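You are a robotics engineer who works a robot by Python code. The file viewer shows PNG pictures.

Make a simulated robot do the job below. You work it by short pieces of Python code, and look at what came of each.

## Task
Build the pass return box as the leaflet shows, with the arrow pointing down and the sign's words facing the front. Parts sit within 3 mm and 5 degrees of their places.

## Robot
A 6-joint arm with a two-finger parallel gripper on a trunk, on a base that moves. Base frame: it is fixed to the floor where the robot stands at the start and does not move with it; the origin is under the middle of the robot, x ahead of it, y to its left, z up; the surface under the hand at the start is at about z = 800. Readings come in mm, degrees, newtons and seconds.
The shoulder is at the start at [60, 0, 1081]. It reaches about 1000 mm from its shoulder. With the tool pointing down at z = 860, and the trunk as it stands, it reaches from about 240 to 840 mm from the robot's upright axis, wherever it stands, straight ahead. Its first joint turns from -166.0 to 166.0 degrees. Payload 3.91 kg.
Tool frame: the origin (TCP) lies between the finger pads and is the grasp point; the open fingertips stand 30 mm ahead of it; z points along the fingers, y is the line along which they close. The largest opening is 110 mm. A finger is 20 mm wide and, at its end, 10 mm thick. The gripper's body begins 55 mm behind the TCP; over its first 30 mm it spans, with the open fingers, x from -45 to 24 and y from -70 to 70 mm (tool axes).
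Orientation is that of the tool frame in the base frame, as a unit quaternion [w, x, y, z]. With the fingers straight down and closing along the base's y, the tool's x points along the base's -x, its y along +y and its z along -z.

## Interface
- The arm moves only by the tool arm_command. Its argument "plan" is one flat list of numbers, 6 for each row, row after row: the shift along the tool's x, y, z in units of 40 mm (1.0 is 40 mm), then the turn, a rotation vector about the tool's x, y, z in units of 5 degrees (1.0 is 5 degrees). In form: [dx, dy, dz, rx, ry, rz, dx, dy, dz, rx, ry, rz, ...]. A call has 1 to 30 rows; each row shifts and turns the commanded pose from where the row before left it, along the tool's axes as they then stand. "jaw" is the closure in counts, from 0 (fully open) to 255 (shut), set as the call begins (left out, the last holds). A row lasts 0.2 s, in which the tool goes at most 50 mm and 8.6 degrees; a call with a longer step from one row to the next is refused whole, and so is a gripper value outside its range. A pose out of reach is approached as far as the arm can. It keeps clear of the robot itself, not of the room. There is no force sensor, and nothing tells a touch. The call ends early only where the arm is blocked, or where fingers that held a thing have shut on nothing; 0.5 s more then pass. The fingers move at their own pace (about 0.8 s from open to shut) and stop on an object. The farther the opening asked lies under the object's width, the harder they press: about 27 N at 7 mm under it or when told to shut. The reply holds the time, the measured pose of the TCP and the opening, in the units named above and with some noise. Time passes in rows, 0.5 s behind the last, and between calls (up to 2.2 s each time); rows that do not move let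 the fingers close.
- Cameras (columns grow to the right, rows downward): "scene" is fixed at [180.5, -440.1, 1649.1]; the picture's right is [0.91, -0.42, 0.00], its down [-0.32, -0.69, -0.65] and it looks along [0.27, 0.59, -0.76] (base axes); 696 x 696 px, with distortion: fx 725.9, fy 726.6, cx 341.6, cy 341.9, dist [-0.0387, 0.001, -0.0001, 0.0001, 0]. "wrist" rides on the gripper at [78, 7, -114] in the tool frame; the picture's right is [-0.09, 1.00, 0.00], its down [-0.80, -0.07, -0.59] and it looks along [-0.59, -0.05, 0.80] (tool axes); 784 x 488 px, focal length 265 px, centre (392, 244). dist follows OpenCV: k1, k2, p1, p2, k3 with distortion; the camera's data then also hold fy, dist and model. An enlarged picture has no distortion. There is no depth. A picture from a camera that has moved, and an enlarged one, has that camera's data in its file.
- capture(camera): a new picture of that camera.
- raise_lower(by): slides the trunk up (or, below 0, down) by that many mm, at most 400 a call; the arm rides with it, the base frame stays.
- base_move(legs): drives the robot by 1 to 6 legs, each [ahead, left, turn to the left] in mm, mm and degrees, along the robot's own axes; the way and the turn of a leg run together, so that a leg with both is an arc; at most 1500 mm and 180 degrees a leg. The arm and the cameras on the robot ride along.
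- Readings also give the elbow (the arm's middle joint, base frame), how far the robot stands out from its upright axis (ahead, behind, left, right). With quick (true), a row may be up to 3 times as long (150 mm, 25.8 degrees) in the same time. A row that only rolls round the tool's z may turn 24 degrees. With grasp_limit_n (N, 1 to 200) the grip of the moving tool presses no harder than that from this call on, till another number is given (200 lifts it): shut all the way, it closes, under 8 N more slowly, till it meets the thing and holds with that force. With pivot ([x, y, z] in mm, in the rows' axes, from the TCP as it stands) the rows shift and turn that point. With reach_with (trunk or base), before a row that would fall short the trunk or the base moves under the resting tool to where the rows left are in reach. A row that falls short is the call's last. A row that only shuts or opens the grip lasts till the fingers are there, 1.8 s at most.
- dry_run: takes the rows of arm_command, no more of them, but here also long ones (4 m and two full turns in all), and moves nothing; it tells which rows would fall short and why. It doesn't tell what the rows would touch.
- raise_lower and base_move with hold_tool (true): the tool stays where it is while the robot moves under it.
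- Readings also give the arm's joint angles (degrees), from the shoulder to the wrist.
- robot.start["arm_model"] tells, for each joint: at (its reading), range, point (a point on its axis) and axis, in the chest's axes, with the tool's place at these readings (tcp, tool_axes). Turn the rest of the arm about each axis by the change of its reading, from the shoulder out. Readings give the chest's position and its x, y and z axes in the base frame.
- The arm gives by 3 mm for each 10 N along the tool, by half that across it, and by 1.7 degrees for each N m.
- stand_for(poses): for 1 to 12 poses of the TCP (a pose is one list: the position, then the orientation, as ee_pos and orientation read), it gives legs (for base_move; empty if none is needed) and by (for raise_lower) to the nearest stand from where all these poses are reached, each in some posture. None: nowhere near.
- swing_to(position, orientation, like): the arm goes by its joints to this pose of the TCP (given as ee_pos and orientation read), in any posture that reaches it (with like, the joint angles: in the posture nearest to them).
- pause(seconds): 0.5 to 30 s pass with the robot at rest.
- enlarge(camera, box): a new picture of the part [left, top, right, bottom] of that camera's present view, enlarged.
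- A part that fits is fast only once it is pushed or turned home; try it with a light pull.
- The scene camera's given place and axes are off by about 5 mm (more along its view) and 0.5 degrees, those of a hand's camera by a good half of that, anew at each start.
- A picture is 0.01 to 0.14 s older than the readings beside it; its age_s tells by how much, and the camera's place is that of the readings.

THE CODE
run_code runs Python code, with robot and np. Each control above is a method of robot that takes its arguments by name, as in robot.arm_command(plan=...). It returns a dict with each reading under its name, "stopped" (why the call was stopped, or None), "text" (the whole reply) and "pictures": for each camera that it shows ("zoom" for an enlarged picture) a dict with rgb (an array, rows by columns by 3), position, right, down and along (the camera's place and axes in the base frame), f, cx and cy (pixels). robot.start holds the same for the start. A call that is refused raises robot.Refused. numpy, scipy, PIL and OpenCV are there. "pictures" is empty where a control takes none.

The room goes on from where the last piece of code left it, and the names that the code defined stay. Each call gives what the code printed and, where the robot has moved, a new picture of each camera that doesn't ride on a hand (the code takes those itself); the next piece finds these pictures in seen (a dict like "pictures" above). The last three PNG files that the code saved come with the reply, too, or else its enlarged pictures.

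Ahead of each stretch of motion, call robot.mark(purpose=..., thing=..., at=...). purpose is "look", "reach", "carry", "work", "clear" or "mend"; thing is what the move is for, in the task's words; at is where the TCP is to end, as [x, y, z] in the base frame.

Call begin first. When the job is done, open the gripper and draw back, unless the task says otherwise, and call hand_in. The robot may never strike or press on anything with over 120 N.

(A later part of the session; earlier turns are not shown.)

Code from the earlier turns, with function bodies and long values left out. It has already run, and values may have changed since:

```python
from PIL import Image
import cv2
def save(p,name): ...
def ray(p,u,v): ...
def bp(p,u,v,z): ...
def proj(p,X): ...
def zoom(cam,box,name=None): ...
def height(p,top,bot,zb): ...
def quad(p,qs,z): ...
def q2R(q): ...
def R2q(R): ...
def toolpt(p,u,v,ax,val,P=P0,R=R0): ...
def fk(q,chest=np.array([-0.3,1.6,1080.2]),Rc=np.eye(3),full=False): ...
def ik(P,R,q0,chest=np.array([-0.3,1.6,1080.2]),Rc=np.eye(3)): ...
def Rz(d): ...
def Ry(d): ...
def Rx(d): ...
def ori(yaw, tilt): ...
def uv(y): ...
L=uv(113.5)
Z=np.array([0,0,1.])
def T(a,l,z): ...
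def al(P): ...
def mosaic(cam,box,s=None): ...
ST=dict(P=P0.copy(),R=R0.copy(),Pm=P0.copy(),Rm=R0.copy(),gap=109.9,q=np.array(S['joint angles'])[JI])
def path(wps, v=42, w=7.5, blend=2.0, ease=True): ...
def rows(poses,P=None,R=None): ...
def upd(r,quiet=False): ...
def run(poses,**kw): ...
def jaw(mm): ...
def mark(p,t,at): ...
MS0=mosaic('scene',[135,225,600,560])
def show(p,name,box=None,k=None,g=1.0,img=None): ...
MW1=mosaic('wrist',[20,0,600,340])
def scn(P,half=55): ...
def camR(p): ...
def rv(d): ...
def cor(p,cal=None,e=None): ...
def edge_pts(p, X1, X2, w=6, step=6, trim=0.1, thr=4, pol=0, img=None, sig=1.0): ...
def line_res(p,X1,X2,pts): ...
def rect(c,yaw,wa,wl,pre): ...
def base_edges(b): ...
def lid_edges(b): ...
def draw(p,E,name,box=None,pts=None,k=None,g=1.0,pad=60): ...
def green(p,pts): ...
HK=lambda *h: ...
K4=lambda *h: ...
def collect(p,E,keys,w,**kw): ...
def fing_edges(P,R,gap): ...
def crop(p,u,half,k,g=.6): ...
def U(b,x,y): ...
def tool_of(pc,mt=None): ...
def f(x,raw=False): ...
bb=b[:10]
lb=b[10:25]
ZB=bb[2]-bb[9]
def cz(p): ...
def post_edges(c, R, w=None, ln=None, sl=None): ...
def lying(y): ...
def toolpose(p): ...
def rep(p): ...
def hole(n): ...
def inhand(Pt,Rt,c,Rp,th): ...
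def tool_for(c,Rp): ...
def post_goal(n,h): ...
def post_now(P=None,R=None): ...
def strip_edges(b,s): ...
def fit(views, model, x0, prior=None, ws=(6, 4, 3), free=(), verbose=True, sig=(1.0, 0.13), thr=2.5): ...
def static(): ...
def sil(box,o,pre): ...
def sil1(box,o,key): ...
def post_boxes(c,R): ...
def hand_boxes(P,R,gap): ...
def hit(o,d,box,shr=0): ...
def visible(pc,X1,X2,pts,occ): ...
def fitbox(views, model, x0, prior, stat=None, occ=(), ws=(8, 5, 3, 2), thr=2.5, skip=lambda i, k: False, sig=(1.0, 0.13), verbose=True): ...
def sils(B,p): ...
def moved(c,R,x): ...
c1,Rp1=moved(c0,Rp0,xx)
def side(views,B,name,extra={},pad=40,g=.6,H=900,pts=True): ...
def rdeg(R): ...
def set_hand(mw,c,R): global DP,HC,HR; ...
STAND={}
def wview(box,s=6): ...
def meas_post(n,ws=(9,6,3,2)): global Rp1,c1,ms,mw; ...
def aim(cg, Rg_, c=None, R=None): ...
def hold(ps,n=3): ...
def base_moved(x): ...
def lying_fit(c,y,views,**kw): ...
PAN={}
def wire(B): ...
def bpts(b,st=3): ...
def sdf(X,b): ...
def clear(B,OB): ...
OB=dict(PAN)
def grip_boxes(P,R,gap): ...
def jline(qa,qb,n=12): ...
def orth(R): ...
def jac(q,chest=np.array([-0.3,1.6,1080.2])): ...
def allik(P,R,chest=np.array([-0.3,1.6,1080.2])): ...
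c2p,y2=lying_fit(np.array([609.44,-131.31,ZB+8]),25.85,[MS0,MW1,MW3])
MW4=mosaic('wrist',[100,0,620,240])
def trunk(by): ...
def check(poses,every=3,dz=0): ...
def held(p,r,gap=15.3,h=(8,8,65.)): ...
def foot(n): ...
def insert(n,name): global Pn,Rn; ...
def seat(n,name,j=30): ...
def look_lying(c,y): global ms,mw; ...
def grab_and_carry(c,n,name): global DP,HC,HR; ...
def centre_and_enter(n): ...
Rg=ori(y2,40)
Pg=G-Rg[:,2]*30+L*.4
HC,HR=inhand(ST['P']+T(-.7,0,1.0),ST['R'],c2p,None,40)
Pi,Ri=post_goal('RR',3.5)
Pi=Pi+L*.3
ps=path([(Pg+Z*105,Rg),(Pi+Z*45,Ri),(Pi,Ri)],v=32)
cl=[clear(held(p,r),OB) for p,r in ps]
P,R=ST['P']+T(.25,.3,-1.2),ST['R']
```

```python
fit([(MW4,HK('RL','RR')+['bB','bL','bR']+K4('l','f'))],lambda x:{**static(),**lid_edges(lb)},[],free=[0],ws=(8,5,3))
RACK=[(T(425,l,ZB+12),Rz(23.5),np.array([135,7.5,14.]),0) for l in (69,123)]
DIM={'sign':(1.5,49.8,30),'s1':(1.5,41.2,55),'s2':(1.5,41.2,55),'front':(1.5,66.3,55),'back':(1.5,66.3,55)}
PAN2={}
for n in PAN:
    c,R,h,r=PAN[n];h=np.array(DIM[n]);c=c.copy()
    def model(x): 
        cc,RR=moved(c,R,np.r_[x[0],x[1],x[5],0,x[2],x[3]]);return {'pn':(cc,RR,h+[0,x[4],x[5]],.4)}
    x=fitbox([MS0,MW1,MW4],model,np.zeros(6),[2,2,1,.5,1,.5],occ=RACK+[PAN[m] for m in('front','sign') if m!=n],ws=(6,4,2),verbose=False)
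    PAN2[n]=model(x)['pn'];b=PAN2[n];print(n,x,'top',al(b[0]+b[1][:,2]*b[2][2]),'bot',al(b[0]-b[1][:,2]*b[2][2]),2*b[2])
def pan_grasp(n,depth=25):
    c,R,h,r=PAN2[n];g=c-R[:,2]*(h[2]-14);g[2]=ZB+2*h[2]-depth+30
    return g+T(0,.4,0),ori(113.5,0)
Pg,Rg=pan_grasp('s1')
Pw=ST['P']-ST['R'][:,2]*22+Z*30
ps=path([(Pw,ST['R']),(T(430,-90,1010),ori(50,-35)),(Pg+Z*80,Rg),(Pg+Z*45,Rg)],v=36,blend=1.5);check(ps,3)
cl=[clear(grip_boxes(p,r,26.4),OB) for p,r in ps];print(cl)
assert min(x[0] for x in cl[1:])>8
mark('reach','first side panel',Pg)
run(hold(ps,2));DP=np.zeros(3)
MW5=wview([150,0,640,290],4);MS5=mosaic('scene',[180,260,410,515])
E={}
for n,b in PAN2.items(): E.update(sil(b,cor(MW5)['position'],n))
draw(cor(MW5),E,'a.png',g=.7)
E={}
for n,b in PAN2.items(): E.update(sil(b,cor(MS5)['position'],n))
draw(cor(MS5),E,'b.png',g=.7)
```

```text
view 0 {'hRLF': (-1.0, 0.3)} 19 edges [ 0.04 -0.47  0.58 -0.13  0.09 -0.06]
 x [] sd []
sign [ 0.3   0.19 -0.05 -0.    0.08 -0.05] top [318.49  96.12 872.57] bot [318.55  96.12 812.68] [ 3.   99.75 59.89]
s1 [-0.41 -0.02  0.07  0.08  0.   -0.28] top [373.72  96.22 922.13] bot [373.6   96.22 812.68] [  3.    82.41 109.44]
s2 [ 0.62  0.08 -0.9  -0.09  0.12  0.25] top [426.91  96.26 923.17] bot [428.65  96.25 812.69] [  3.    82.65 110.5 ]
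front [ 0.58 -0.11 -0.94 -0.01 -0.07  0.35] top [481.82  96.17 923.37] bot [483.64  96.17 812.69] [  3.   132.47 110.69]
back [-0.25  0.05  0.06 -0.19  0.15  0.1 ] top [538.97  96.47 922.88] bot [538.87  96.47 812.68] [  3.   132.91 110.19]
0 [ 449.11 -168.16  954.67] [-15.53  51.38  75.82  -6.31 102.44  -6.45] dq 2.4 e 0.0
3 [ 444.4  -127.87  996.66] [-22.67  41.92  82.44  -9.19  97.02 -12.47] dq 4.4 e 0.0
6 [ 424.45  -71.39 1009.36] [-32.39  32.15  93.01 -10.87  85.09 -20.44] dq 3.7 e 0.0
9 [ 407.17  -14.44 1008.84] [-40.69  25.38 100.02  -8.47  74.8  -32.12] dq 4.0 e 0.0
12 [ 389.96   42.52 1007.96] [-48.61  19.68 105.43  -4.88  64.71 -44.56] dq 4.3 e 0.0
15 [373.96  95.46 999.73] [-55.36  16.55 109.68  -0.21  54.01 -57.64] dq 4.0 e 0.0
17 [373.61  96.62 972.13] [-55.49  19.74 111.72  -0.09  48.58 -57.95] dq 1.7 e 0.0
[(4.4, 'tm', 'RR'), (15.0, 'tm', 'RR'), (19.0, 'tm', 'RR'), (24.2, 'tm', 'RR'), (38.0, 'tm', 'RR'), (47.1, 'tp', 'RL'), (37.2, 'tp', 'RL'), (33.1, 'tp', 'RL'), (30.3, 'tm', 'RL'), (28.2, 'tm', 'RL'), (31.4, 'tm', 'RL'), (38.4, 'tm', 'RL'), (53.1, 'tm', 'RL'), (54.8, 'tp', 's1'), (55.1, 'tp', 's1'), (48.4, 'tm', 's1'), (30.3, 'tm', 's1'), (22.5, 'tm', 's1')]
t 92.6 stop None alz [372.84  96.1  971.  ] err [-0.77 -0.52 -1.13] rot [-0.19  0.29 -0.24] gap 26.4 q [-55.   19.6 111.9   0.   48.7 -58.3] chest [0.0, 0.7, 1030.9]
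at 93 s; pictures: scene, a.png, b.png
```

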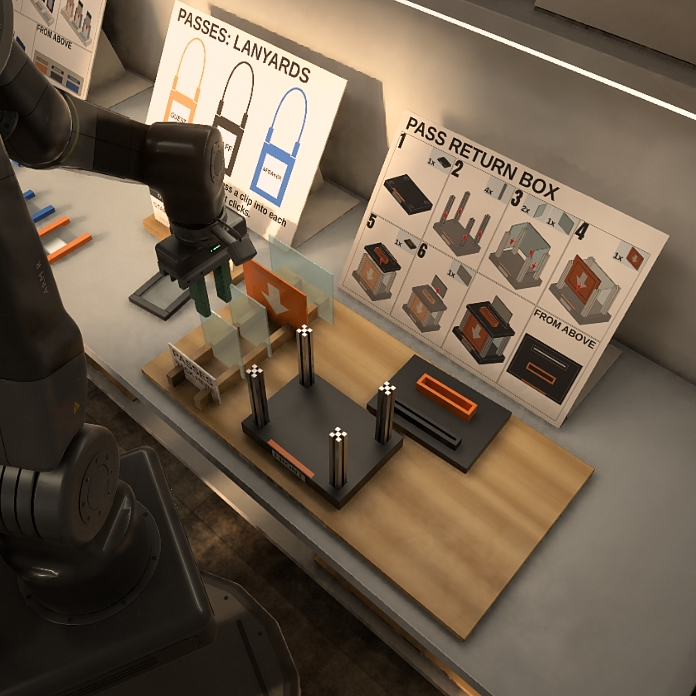

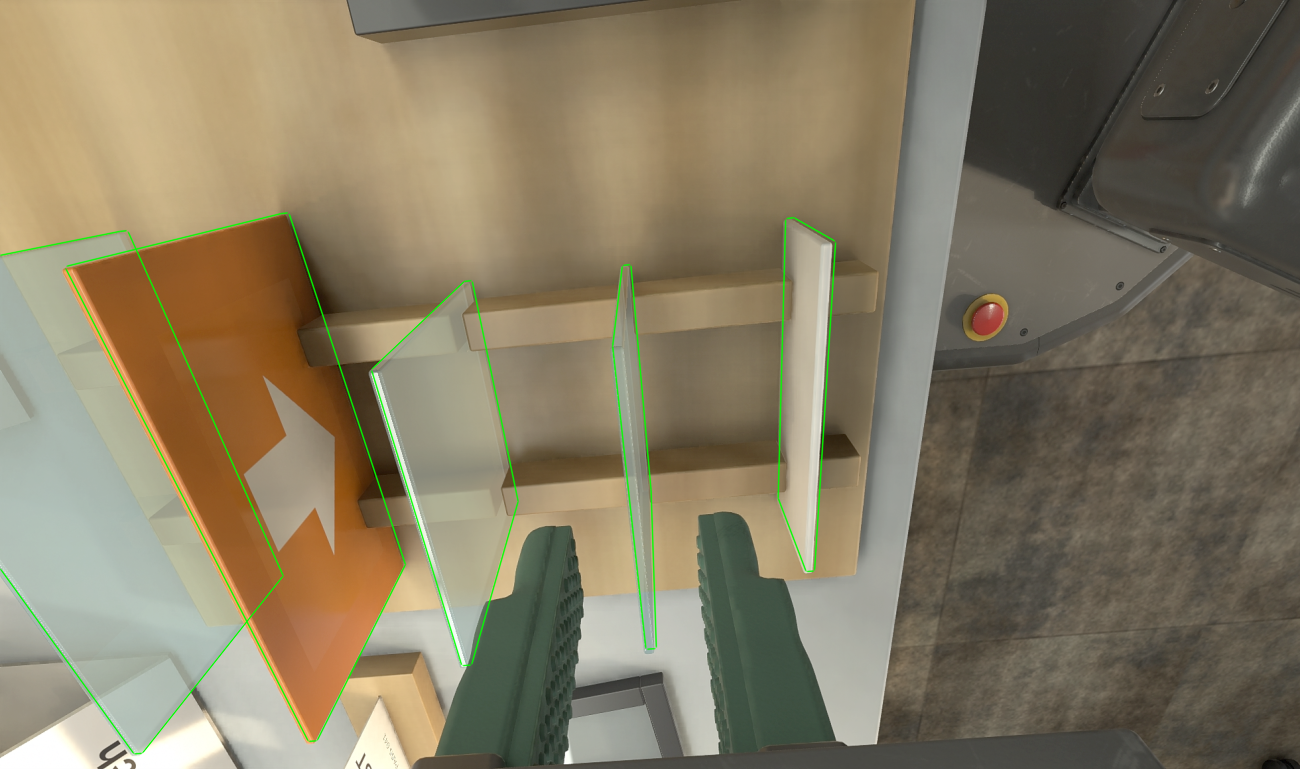

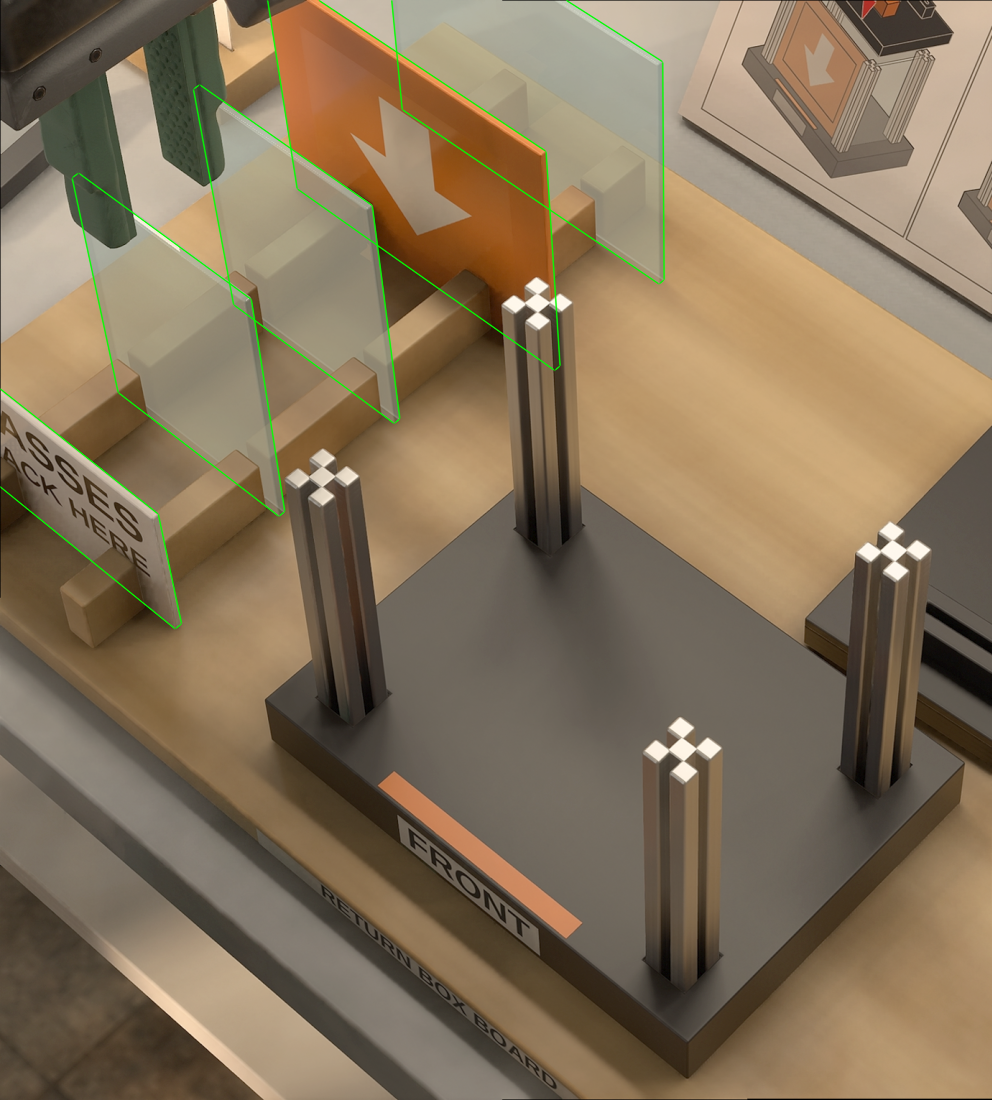

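```python
BASEBOX=(T(*bb[:3])-Z*11.4,Rz(bb[3]),np.array([65,90,11.4]),0)
def post_at(n,x):
    R=rv(T(x[2],x[3],x[4]))@Rz(bb[3]);return hole(n)+T(x[0],x[1],-18.2+x[5])+R[:,2]*65,R
def fit_stand(views,names=('FL','FR','RL','RR'),occ=(),zs=.05,ws=(6,4,2)):
    for n in names:
        x=fitbox(views,lambda x:post_boxes(*post_at(n,x)),np.zeros(6),[.3,.3,.3,.3,.7,zs],occ=[BASEBOX]+list(occ),ws=ws,verbose=False)
        STAND[n]=post_at(n,x);print(n,x,'top',al(STAND[n][0]+STAND[n][1][:,2]*65-hole(n)))
fit_stand([MS5])
def ptop(n): return STAND[n][0]+STAND[n][1][:,2]*65
SLOT={'left':('FL','RL'),'right':('FR','RR'),'back':('RR','RL'),'front':('FR','FL')}
def slot_pose(s,h):
    a_,b_=map(ptop,SLOT[s]);d=b_-a_;c=(a_+b_)/2;c[2]=bb[2]+111.8+h+55
    return c,Rz(np.degrees(np.arctan2(d[1],d[0]))-90)
def pick_panel(n):
    global HC,HR,PH
    run(hold(path([(Pg,Rg)],v=16),1));run([(ST['P'],ST['R'])],jaw=255)
    assert .5<ST['gap']<4
    c,R,h,r=PAN2[n];PH=np.array([1.5,{'sign':49.9,'s1':41.25,'s2':41.25}.get(n,66.25),30 if n=='sign' else 55])
    HR=Rg.T@Rz(23.5);HC=Rg.T@(c-Pg-T(0,-.4,0));HC[1]=0;HC[2]=Pg[2]-ZB-PH[2];OB.pop(n);print(HC)
def carry_panel(s,name):
    Pi,Ri=tool_for(*slot_pose(s,4));Pi=Pi+T(0,.6,0)
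    ps=path([(Pg+Z*35,Rg),(Pg+Z*158,Rg),(Pi+Z*22,Ri),(Pi,Ri)],v=30,w=8,blend=1.2)
    cl=[clear(held(p,r,3,PH),OB) for p,r in ps];print(cl)
    assert min(x[0] for x in cl[:-2])>9
    mark('carry',name,Pi-Z*116);run(hold(ps,4))
pick_panel('s1');carry_panel('left','first side panel')
mw=wview([150,20,480,290],6);ms=scn(slot_pose('left',-15)[0],70)
B={'pn':(*post_now(),PH,.4)}
for n in SLOT['left']: B.update({n+k:v for k,v in post_boxes(*STAND[n]).items()})
draw(cor(mw),sils(B,mw),'a.png',g=.7);draw(cor(ms),sils(B,ms),'b.png',g=.7)
```

```text
FL [-0.08  0.05  0.    0.02  0.   -0.  ] top [ -0.03   0.04 111.8 ]
FR [ 0.1  -0.16  0.06 -0.01  0.31 -0.  ] top [  0.08  -0.3  111.8 ]
RL [ 0.05 -0.03 -0.04  0.03 -0.06 -0.  ] top [  0.12   0.07 111.8 ]
RR [-0.04 -0.    0.03 -0.   -0.06 -0.  ] top [ -0.05  -0.08 111.8 ]
t 94.2 stop None alz [374.26  95.59 926.  ] err [ 0.64 -1.03 -1.13] rot [-0.19  0.29 -0.24] gap 26.4 q [-55.   25.7 114.4   0.   40.1 -58.4] chest [0.0, 0.9, 1030.9]
t 95.0 stop None alz [374.17  95.63 925.6 ] err [ 0.55 -0.99 -1.53] rot [-0.19  0.29 -0.24] gap 2.2 q [-55.   25.8 114.5  -0.1  40.  -58.3] chest [0.1, 0.8, 1030.9]
[-0.    0.   59.44]
[(37.4, 'fm', 's2'), (44.9, 'tm', 's2'), (50.5, 'part', 's2'), (50.5, 'part', 's2'), (55.4, 'part', 's2'), (63.8, 'part', 's2'), (65.1, 'part', 's2'), (61.7, 'part', 's2'), (54.6, 'part', 'FL'), (46.1, 'part', 'FL'), (39.0, 'part', 'FL'), (33.3, 'part', 'FL'), (29.1, 'part', 'FL'), (26.6, 'part', 'FL'), (25.7, 'part', 'FL'), (25.8, 'part', 'FL'), (24.6, 'part', 'FL'), (11.5, 'part', 'RL'), (4.0, 'part', 'FL')]
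t 99.7 stop None alz [ 374.22  -28.37 1064.5 ] err [ 0.69 -0.11 -1.17] rot [-0.34  0.07  0.13] gap 2.1 q [-34.4   7.3 107.1  -0.3  65.9  10.9] chest [-0.1, 0.3, 1030.9]
at 100 s; pictures: scene, a.png, b.png
```

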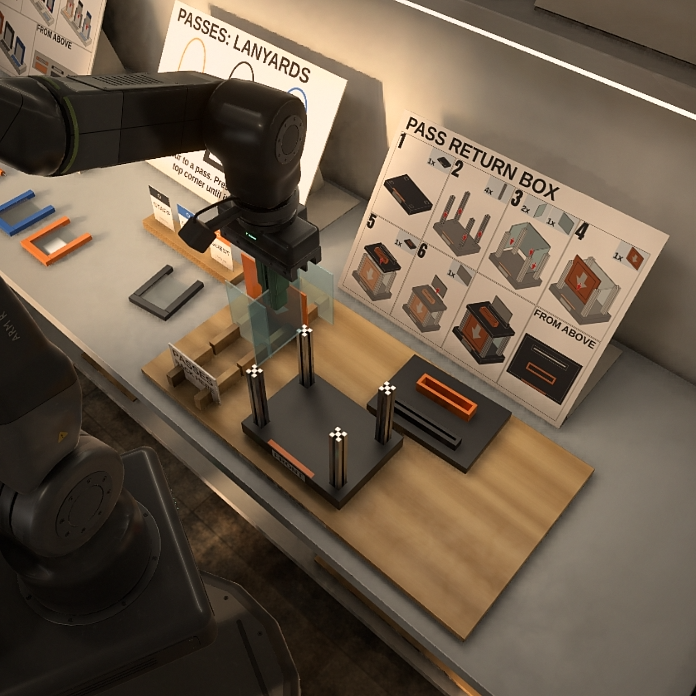

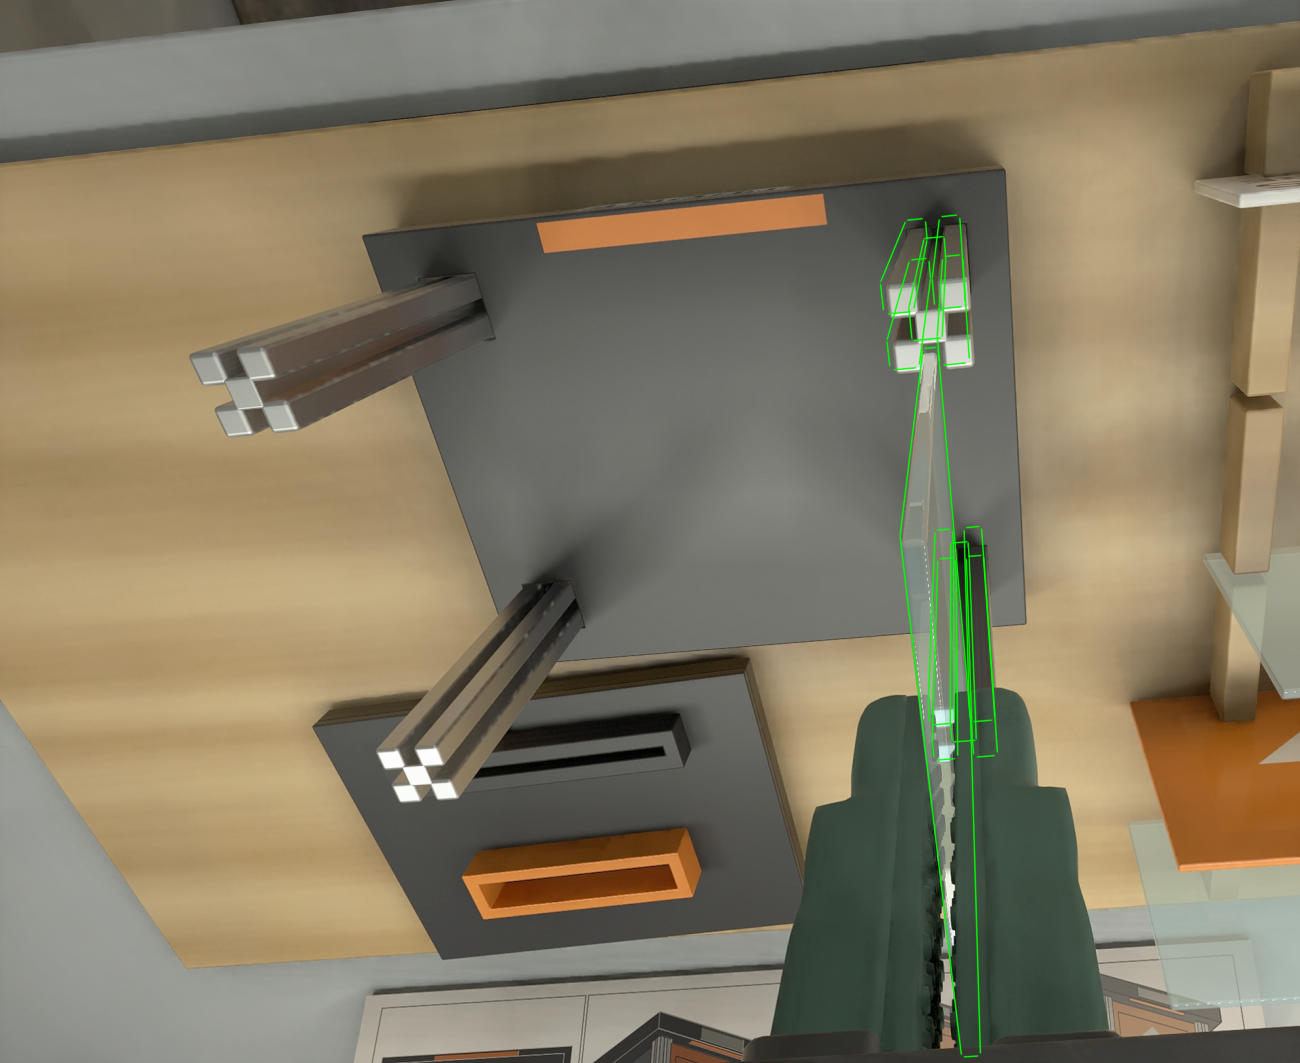

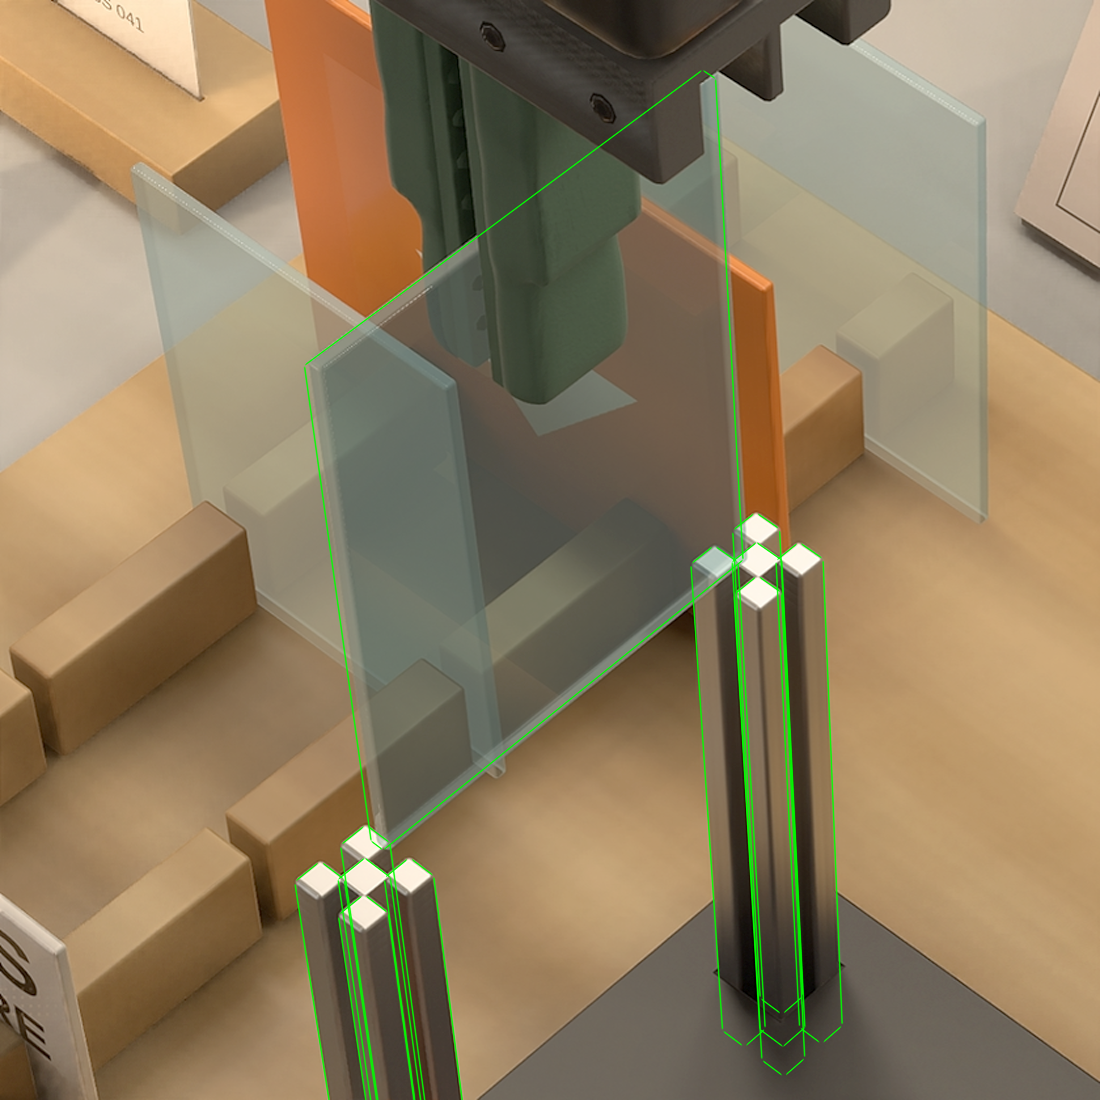

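```python
def stand_boxes():
    B={}
    for n in STAND: B.update({n+k:v for k,v in post_boxes(*STAND[n]).items()})
    return B
PLACED={}
def locate(mw,occ=(),ws=(12,7,3,2)):
    B=stand_boxes()
    fitbox([mw],lambda x:B,np.zeros(1),[1],stat={0:K4('b','o')},occ=[(BASEBOX[0]-Z*1.2,*BASEBOX[1:])]+list(occ),ws=ws,verbose=False,skip=lambda i,k:'co' in k);rep(mw)
def meas_panel(s,wbox,ws=(8,5,3,2),opaque=False):
    global mw,ms,c1,Rp1,ERR
    mw=wview(wbox,6);ms=scn(post_now()[0]-Z*10,56 if s in('left','right') else 70)
    c0,Rp0=post_now(*toolpose(mw));locate(mw,[(c0,Rp0,PH+.5,0)])
    c0,Rp0=post_now(*toolpose(mw))
    def pose(x): return c0+Rp0@x[:3],Rp0@rv(x[3:6])
    xx=fitbox([mw,ms],lambda x:{'pn':(*pose(x),PH,.4)},np.zeros(6),[.5,1.5,1.5,.7,.25,.25],occ=list(stand_boxes().values()),ws=ws,thr=1.5)
    c1,Rp1=pose(xx);set_hand(mw,c1,Rp1)
    cg,Rg_=slot_pose(s,0)
    e=[Rg_.T@(c1+Rp1@[0,k*PH[1],-55]-cg-Rg_@[0,k*PH[1],-55]) for k in(-1,1)];ERR=np.array(e)
    print('corners (across,along,up)',e[0],e[1],'rot',rdeg(Rg_.T@Rp1),'HC',HC)
    B={'pn':(c1,Rp1,PH,.4)};side([mw,ms],B,'a.png')
    ims=[]
    for p,n in((mw,SLOT[s][0]),(ms,SLOT[s][0]),(ms,SLOT[s][1])):
        u=proj(cor(p),ptop(n))[0].astype(int);col=[]
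        for E in({**sils(B,p),**sils(post_boxes(*STAND[n]),p)},{}):
            draw(cor(p),E,'b.png',[*(u-70),*(u+70)],k=3,g=.7);col.append(cv2.resize(np.array(Image.open('b.png')),(420,420)))
        ims.append(np.vstack(col))
    Image.fromarray(np.hstack(ims)).save('b.png')
WB={'left':[180,50,430,290],'right':[350,30,600,290]}
meas_panel('left',WB['left'])
```

```text
cam-tool minus cmd [ 0.52 -1.01 -0.02] [-0.14  0.29 -0.  ]
 view 0 4 edges {} 
 view 1 4 edges {} 
 x [-0.14  0.05  1.28  0.21 -0.17  0.05] sd [0.04 0.07 0.12 0.09 0.03 0.08]
corners (across,along,up) [0.75 0.2  5.32] [0.68 0.2  5.2 ] rot [-0.08 -0.31  0.05] HC [-0.05  0.14 58.16]
at 100 s; pictures: a.png, b.png
```

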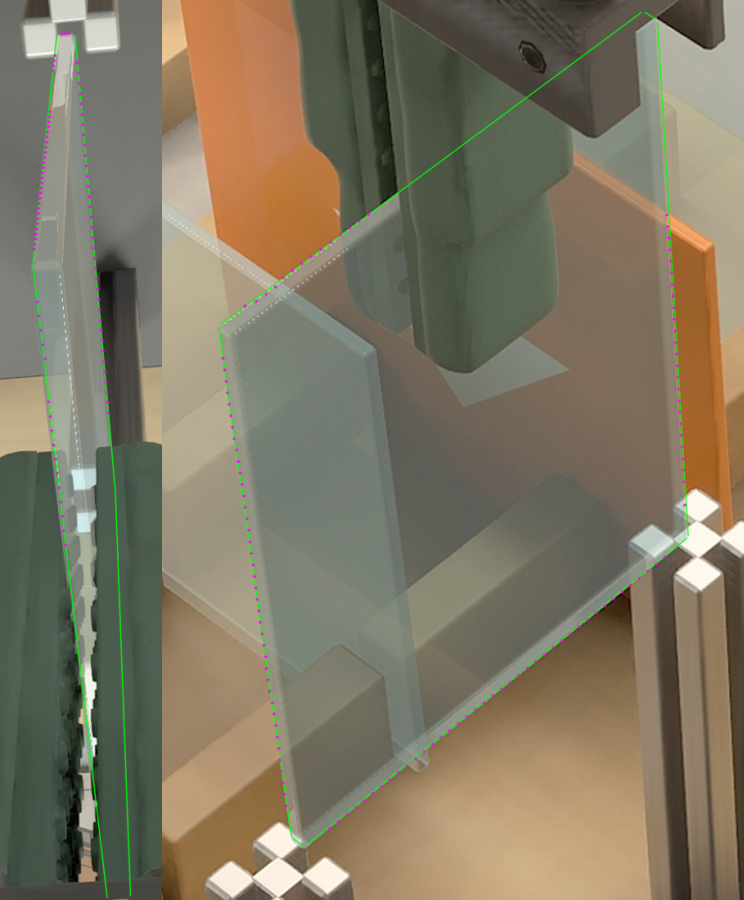

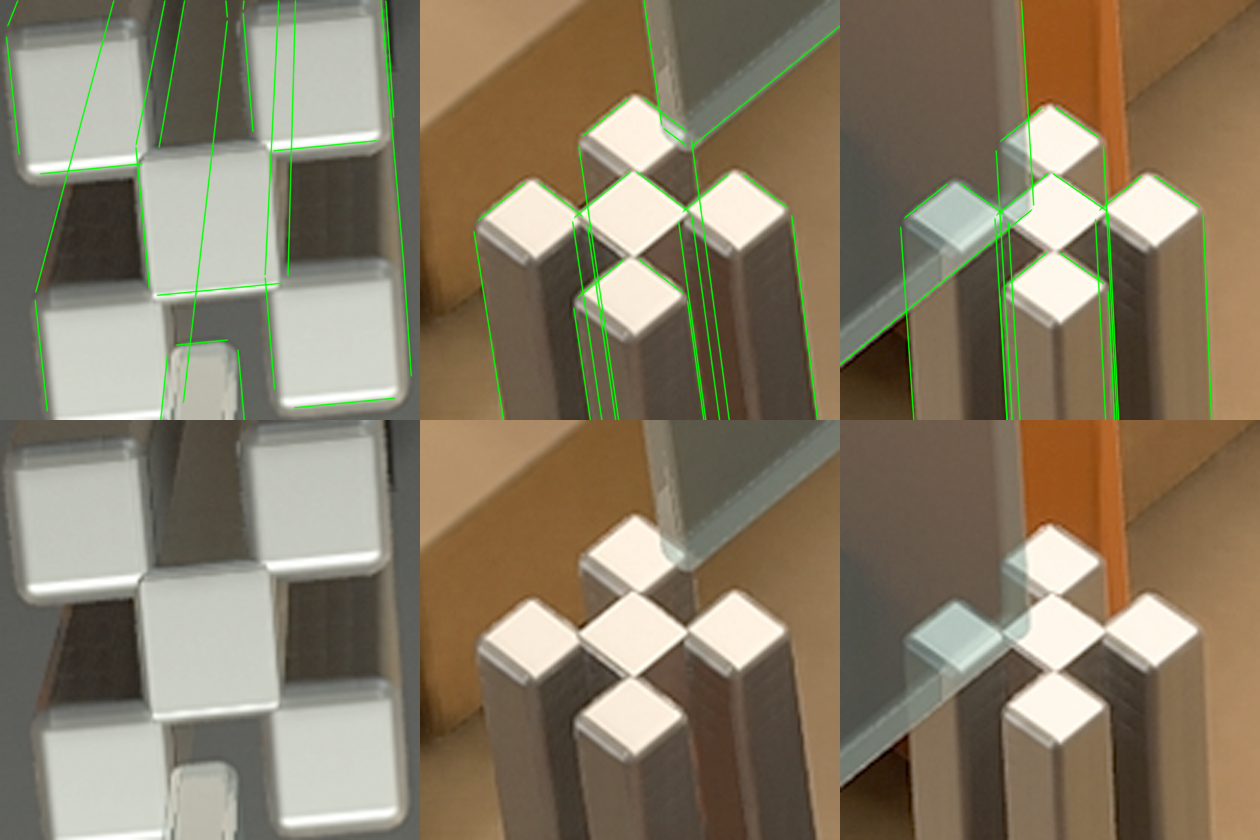

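```python
def enter_panel(s,wbox):
    cg,Rs=slot_pose(s,1.3)
    run(hold([aim(cg,Rs)],3));meas_panel(s,wbox)
    e=ERR.mean(0)
    if abs(ERR[:,0]).max()<1.0 and abs(e[1])<1.3:
        P,R=ST['P']-Rs@(e*[.65,.65,1]),ST['R']
        run(hold([(P+Z*h,R) for h in (1.1,.8,.2,-.7,-1.8,-3)],2));meas_panel(s,wbox)
enter_panel('left',WB['left'])
```

```text
t 100.6 stop None alz [ 372.85  -29.52 1060.1 ] err [-0.32 -1.36 -1.61] rot [-0.24 -0.17  0.17] gap 2.1 q [-34.2   7.3 107.7   0.   64.7  10.6] chest [-0.1, 0.3, 1030.9]
cam-tool minus cmd [ 0.16 -0.92 -0.17] [-0.14 -0.01  0.05]
 view 0 4 edges {} 
 view 1 5 edges {'pnx--': 1.6} 
 x [-0.    0.03 -0.21 -0.02 -0.    0.02] sd [0.04 0.07 0.13 0.1  0.03 0.08]
corners (across,along,up) [-0.05  0.24  0.75] [-0.16  0.24  1.15] rot [0.28 0.   0.07] HC [-0.09  0.14 58.37]
t 102.3 stop None alz [ 372.94  -30.32 1056.9 ] err [-0.07 -2.09 -0.86] rot [-0.24 -0.17  0.17] gap 2.1 q [-34.2   7.6 108.1   0.   64.1  10.6] chest [-0.1, 0.2, 1030.9]
cam-tool minus cmd [-0.25 -1.41  0.58] [-0.13 -0.    0.05]
 view 0 4 edges {} 
 view 1 4 edges {} 
 x [ 0.    0.01  0.16 -0.07 -0.    0.02] sd [0.04 0.07 0.1  0.09 0.03 0.07]
corners (across,along,up) [ 0.51 -0.4  -2.24] [ 0.38 -0.4  -1.95] rot [0.2  0.01 0.09] HC [-0.1   0.14 58.21]
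at 102 s; pictures: scene, a.png, b.png
```

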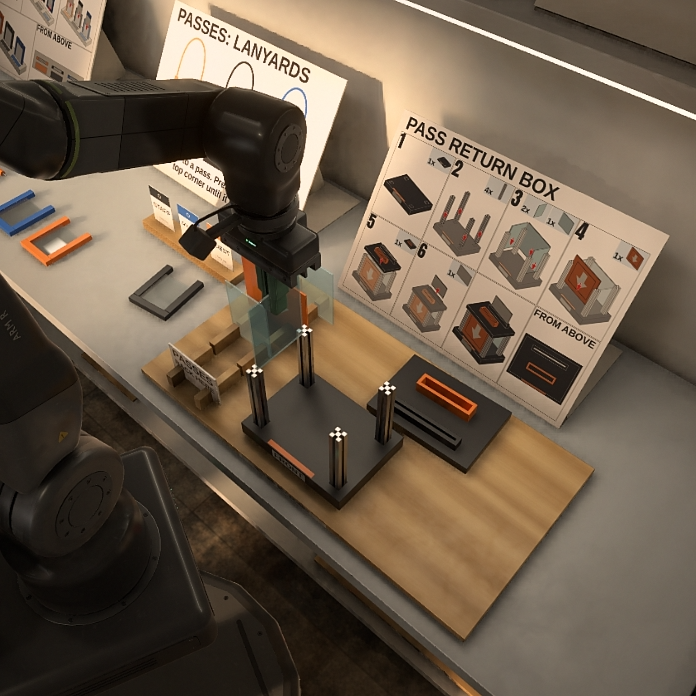

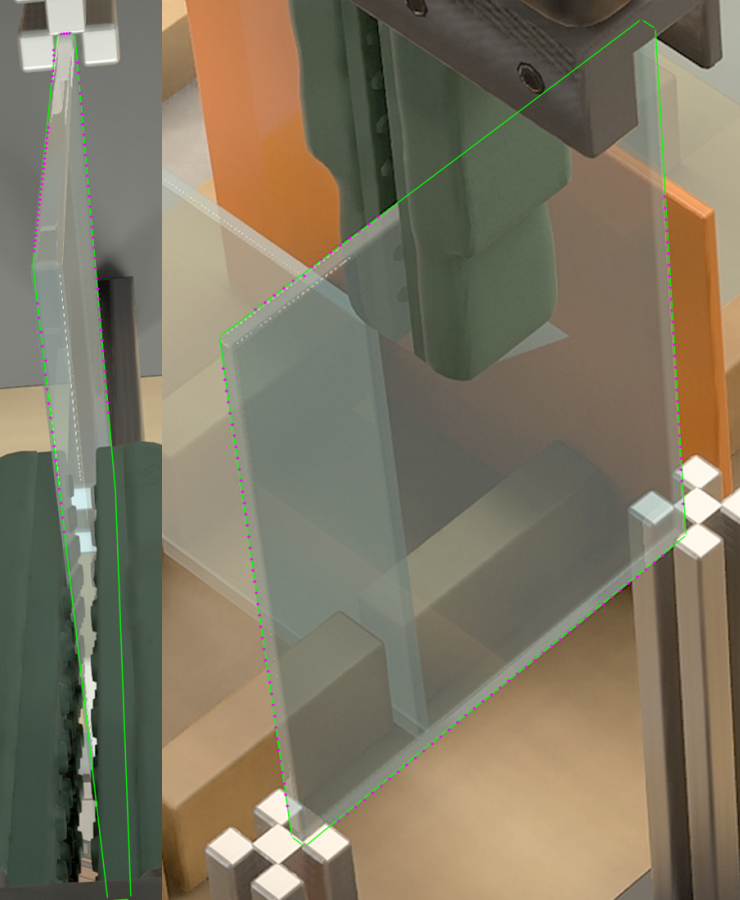

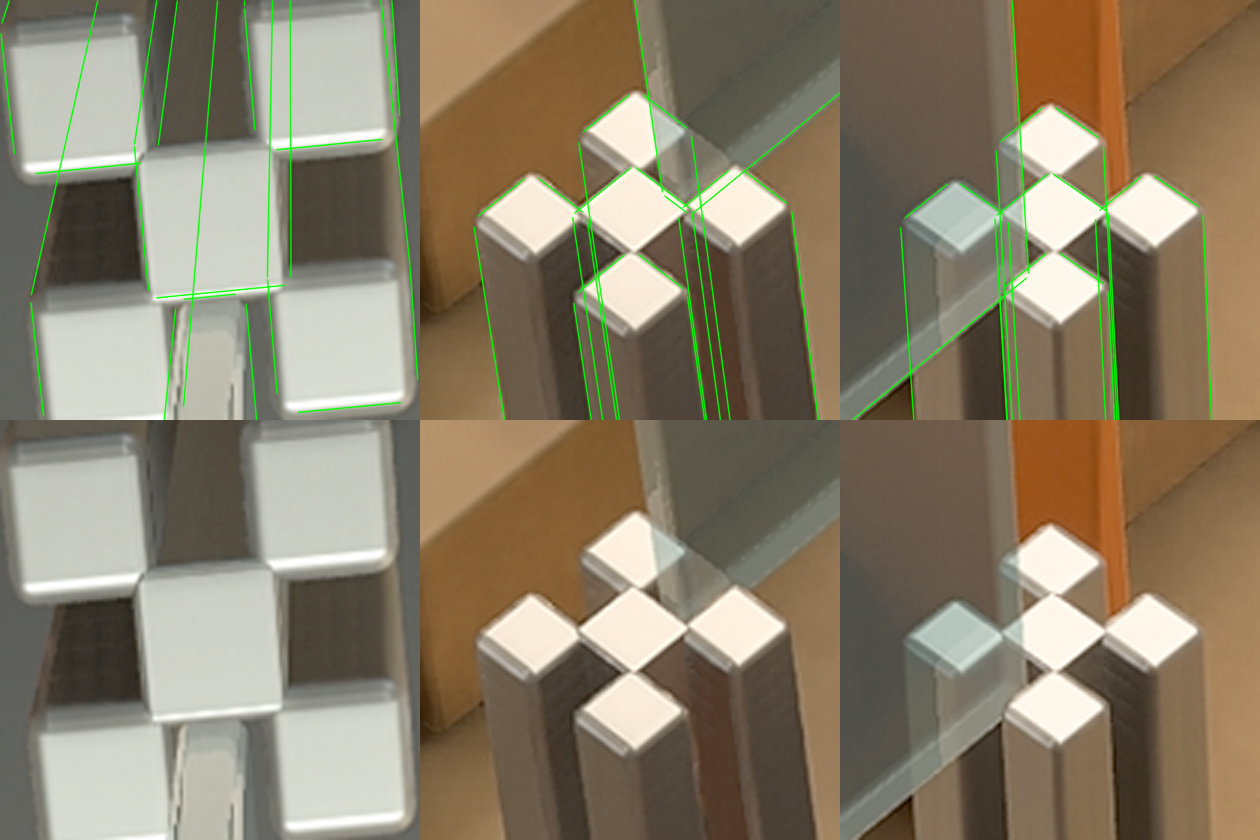

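```python
def slide_panel(s,name,wbox):
    cg,Rs=slot_pose(s,0);e=ERR.mean(0)
    P,R=ST['P']-Rs@(e*[.6,.7,1]),ST['R']
    hs=[-6,-13,-23,-36,-50,-64,-78,-90,-100,-106,-110,-112,-112.6]
    run(hold([(P+Z*h,R) for h in hs],2));meas_panel(s,wbox)
    if ERR[:,2].max()<-110.6:
        mark('clear',name,ST['P']+Z*45);run([(ST['P'],R)],jaw=jaw(26))
        PLACED[s]=(*slot_pose(s,-111.8),PH.copy(),.4);OB[s+'_in']=PLACED[s];return True
slide_panel('left','first side panel',[100,0,430,290])
```

```text
t 105.4 stop None alz [374.87 -30.4  948.3 ] err [ 1.58 -2.43  1.05] rot [-0.2   0.06  0.18] gap 2.1 q [-34.   20.4 116.6   0.2  43.   10.2] chest [0.0, 0.4, 1031.0]
cam-tool minus cmd [ 0.59 -1.68  2.25] [-0.07  0.1   0.04]
 view 0 2 edges {} 
 view 1 2 edges {} 
 x [ 0.15  0.    0.04 -0.13  0.13  0.01] sd [0.04 1.5  0.18 0.38 0.06 0.15]
corners (across,along,up) [   0.42    0.4  -110.87] [   0.29    0.4  -110.91] rot [-0.03  0.19  0.09] HC [-0.1  -0.01 58.17]
t 106.2 stop None alz [373.9  -30.63 946.9 ] err [ 0.61 -2.67 -0.35] rot [-0.17  0.17  0.18] gap 26.4 q [-33.9  20.7 116.7   0.2  42.6  10.2] chest [0.2, 0.4, 1030.8]
at 106 s; pictures: scene, a.png, b.png
```

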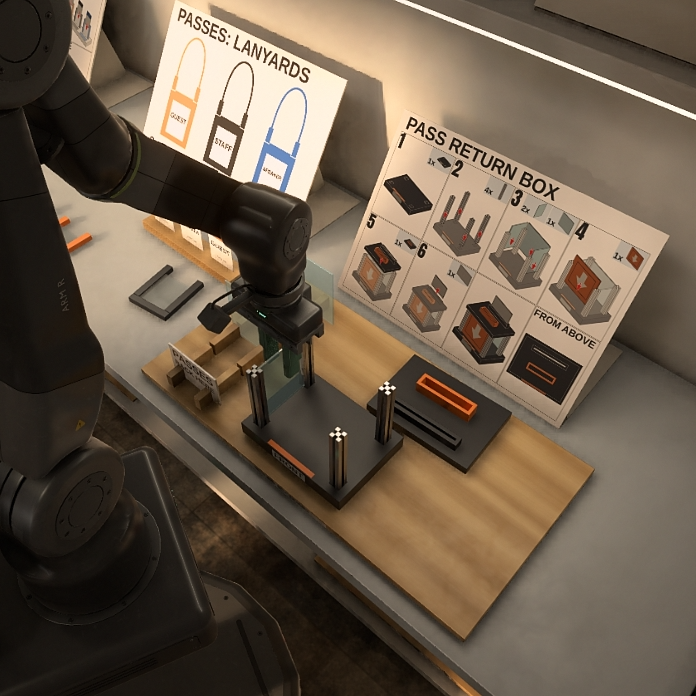

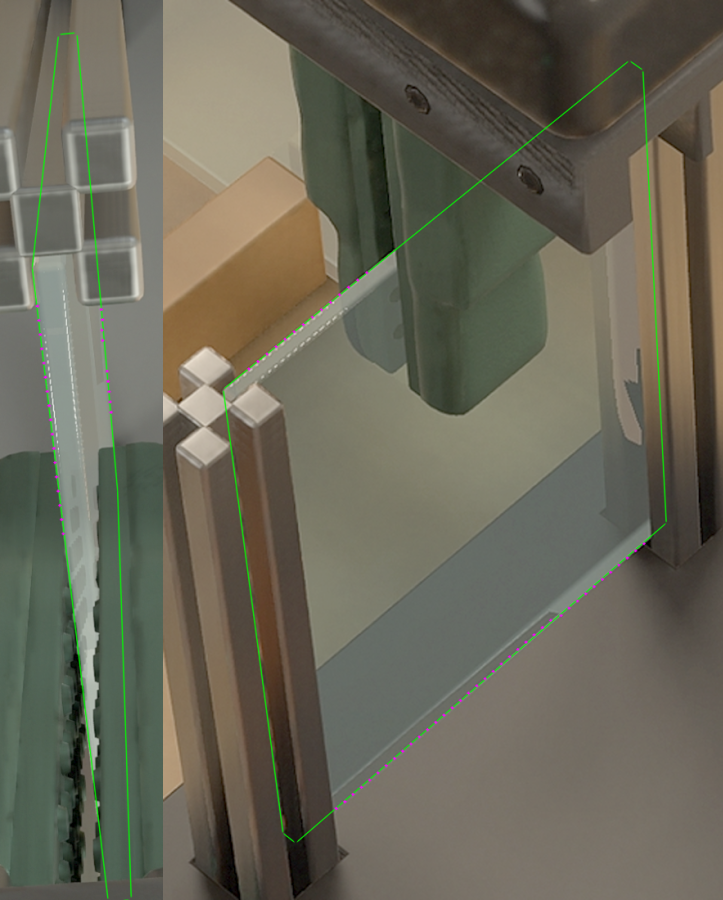

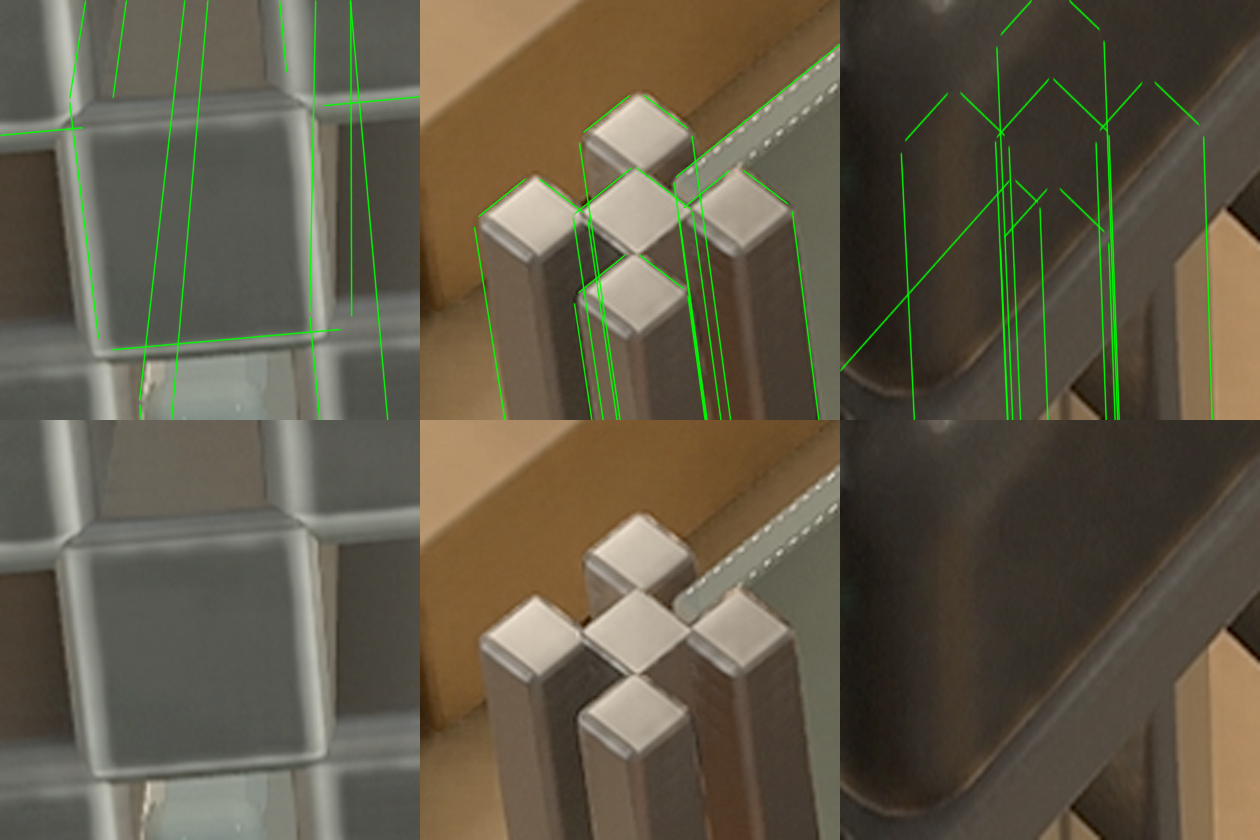

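```python
def reach_panel(n,name,up=48):
    global Pg,Rg,DP,mw,ms
    Pg,Rg=pan_grasp(n);P1=Pg.copy();P1[2]=ST['P'][2]+up+5
    ps=path([(ST['P']+Z*(up+8),ST['R']),(P1,Rg),(Pg+Z*40,Rg)],v=32,w=8,blend=.6)
    cl=[clear(grip_boxes(p,r,26.4),OB) for p,r in ps];print(cl)
    assert min(x[0] for x in cl)>8
    mark('reach',name,Pg);run(hold(ps,1));DP=T(.3,-.6,0)
    mw=wview([250,30,530,290],4);ms=mosaic('scene',[235,315,410,515])
    E={}
    for m,b in PAN2.items():
        if m in OB: E.update(sil(b,cor(mw)['position'],m))
    draw(cor(mw),E,'a.png',g=.7,k=.7);fit_stand([ms])
    draw(cor(ms),sils(PLACED,ms),'b.png',g=.7)
reach_panel('s2','second side panel')
```

```text
[(10.6, 'tm', 'left_in'), (20.0, 'tm', 'left_in'), (27.7, 'tm', 'left_in'), (27.3, 'tm', 'left_in'), (26.4, 'tm', 'RL'), (29.3, 'tm', 'RL'), (32.6, 'tm', 'RL'), (39.6, 'tm', 'RL'), (49.7, 'tm', 'RL'), (48.6, 'tm', 's2'), (48.3, 'tm', 's2'), (48.0, 'tm', 's2'), (48.4, 'tm', 's2'), (41.7, 'tp', 's2'), (25.5, 'tp', 's2'), (18.7, 'tp', 's2')]
t 109.8 stop None alz [429.86  94.32 966.7 ] err [ 1.43 -2.34 -1.48] rot [-0.48  0.1   0.01] gap 26.4 q [-50.7  25.7 103.9  -0.4  50.6 -62.5] chest [0.3, 1.0, 1030.9]
FL [-0.02  0.07 -0.02  0.06 -0.14  0.  ] top [  0.11   0.12 111.8 ]
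FR [ 0.09 -0.16  0.08 -0.01  0.29 -0.  ] top [  0.07  -0.33 111.8 ]
RL [ 0.08 -0.05 -0.01  0.04  0.05 -0.  ] top [  0.17  -0.04 111.8 ]
RR [-0.03 -0.01  0.03 -0.01  0.   -0.  ] top [ -0.05  -0.09 111.8 ]
at 110 s; pictures: scene, a.png, b.png
```

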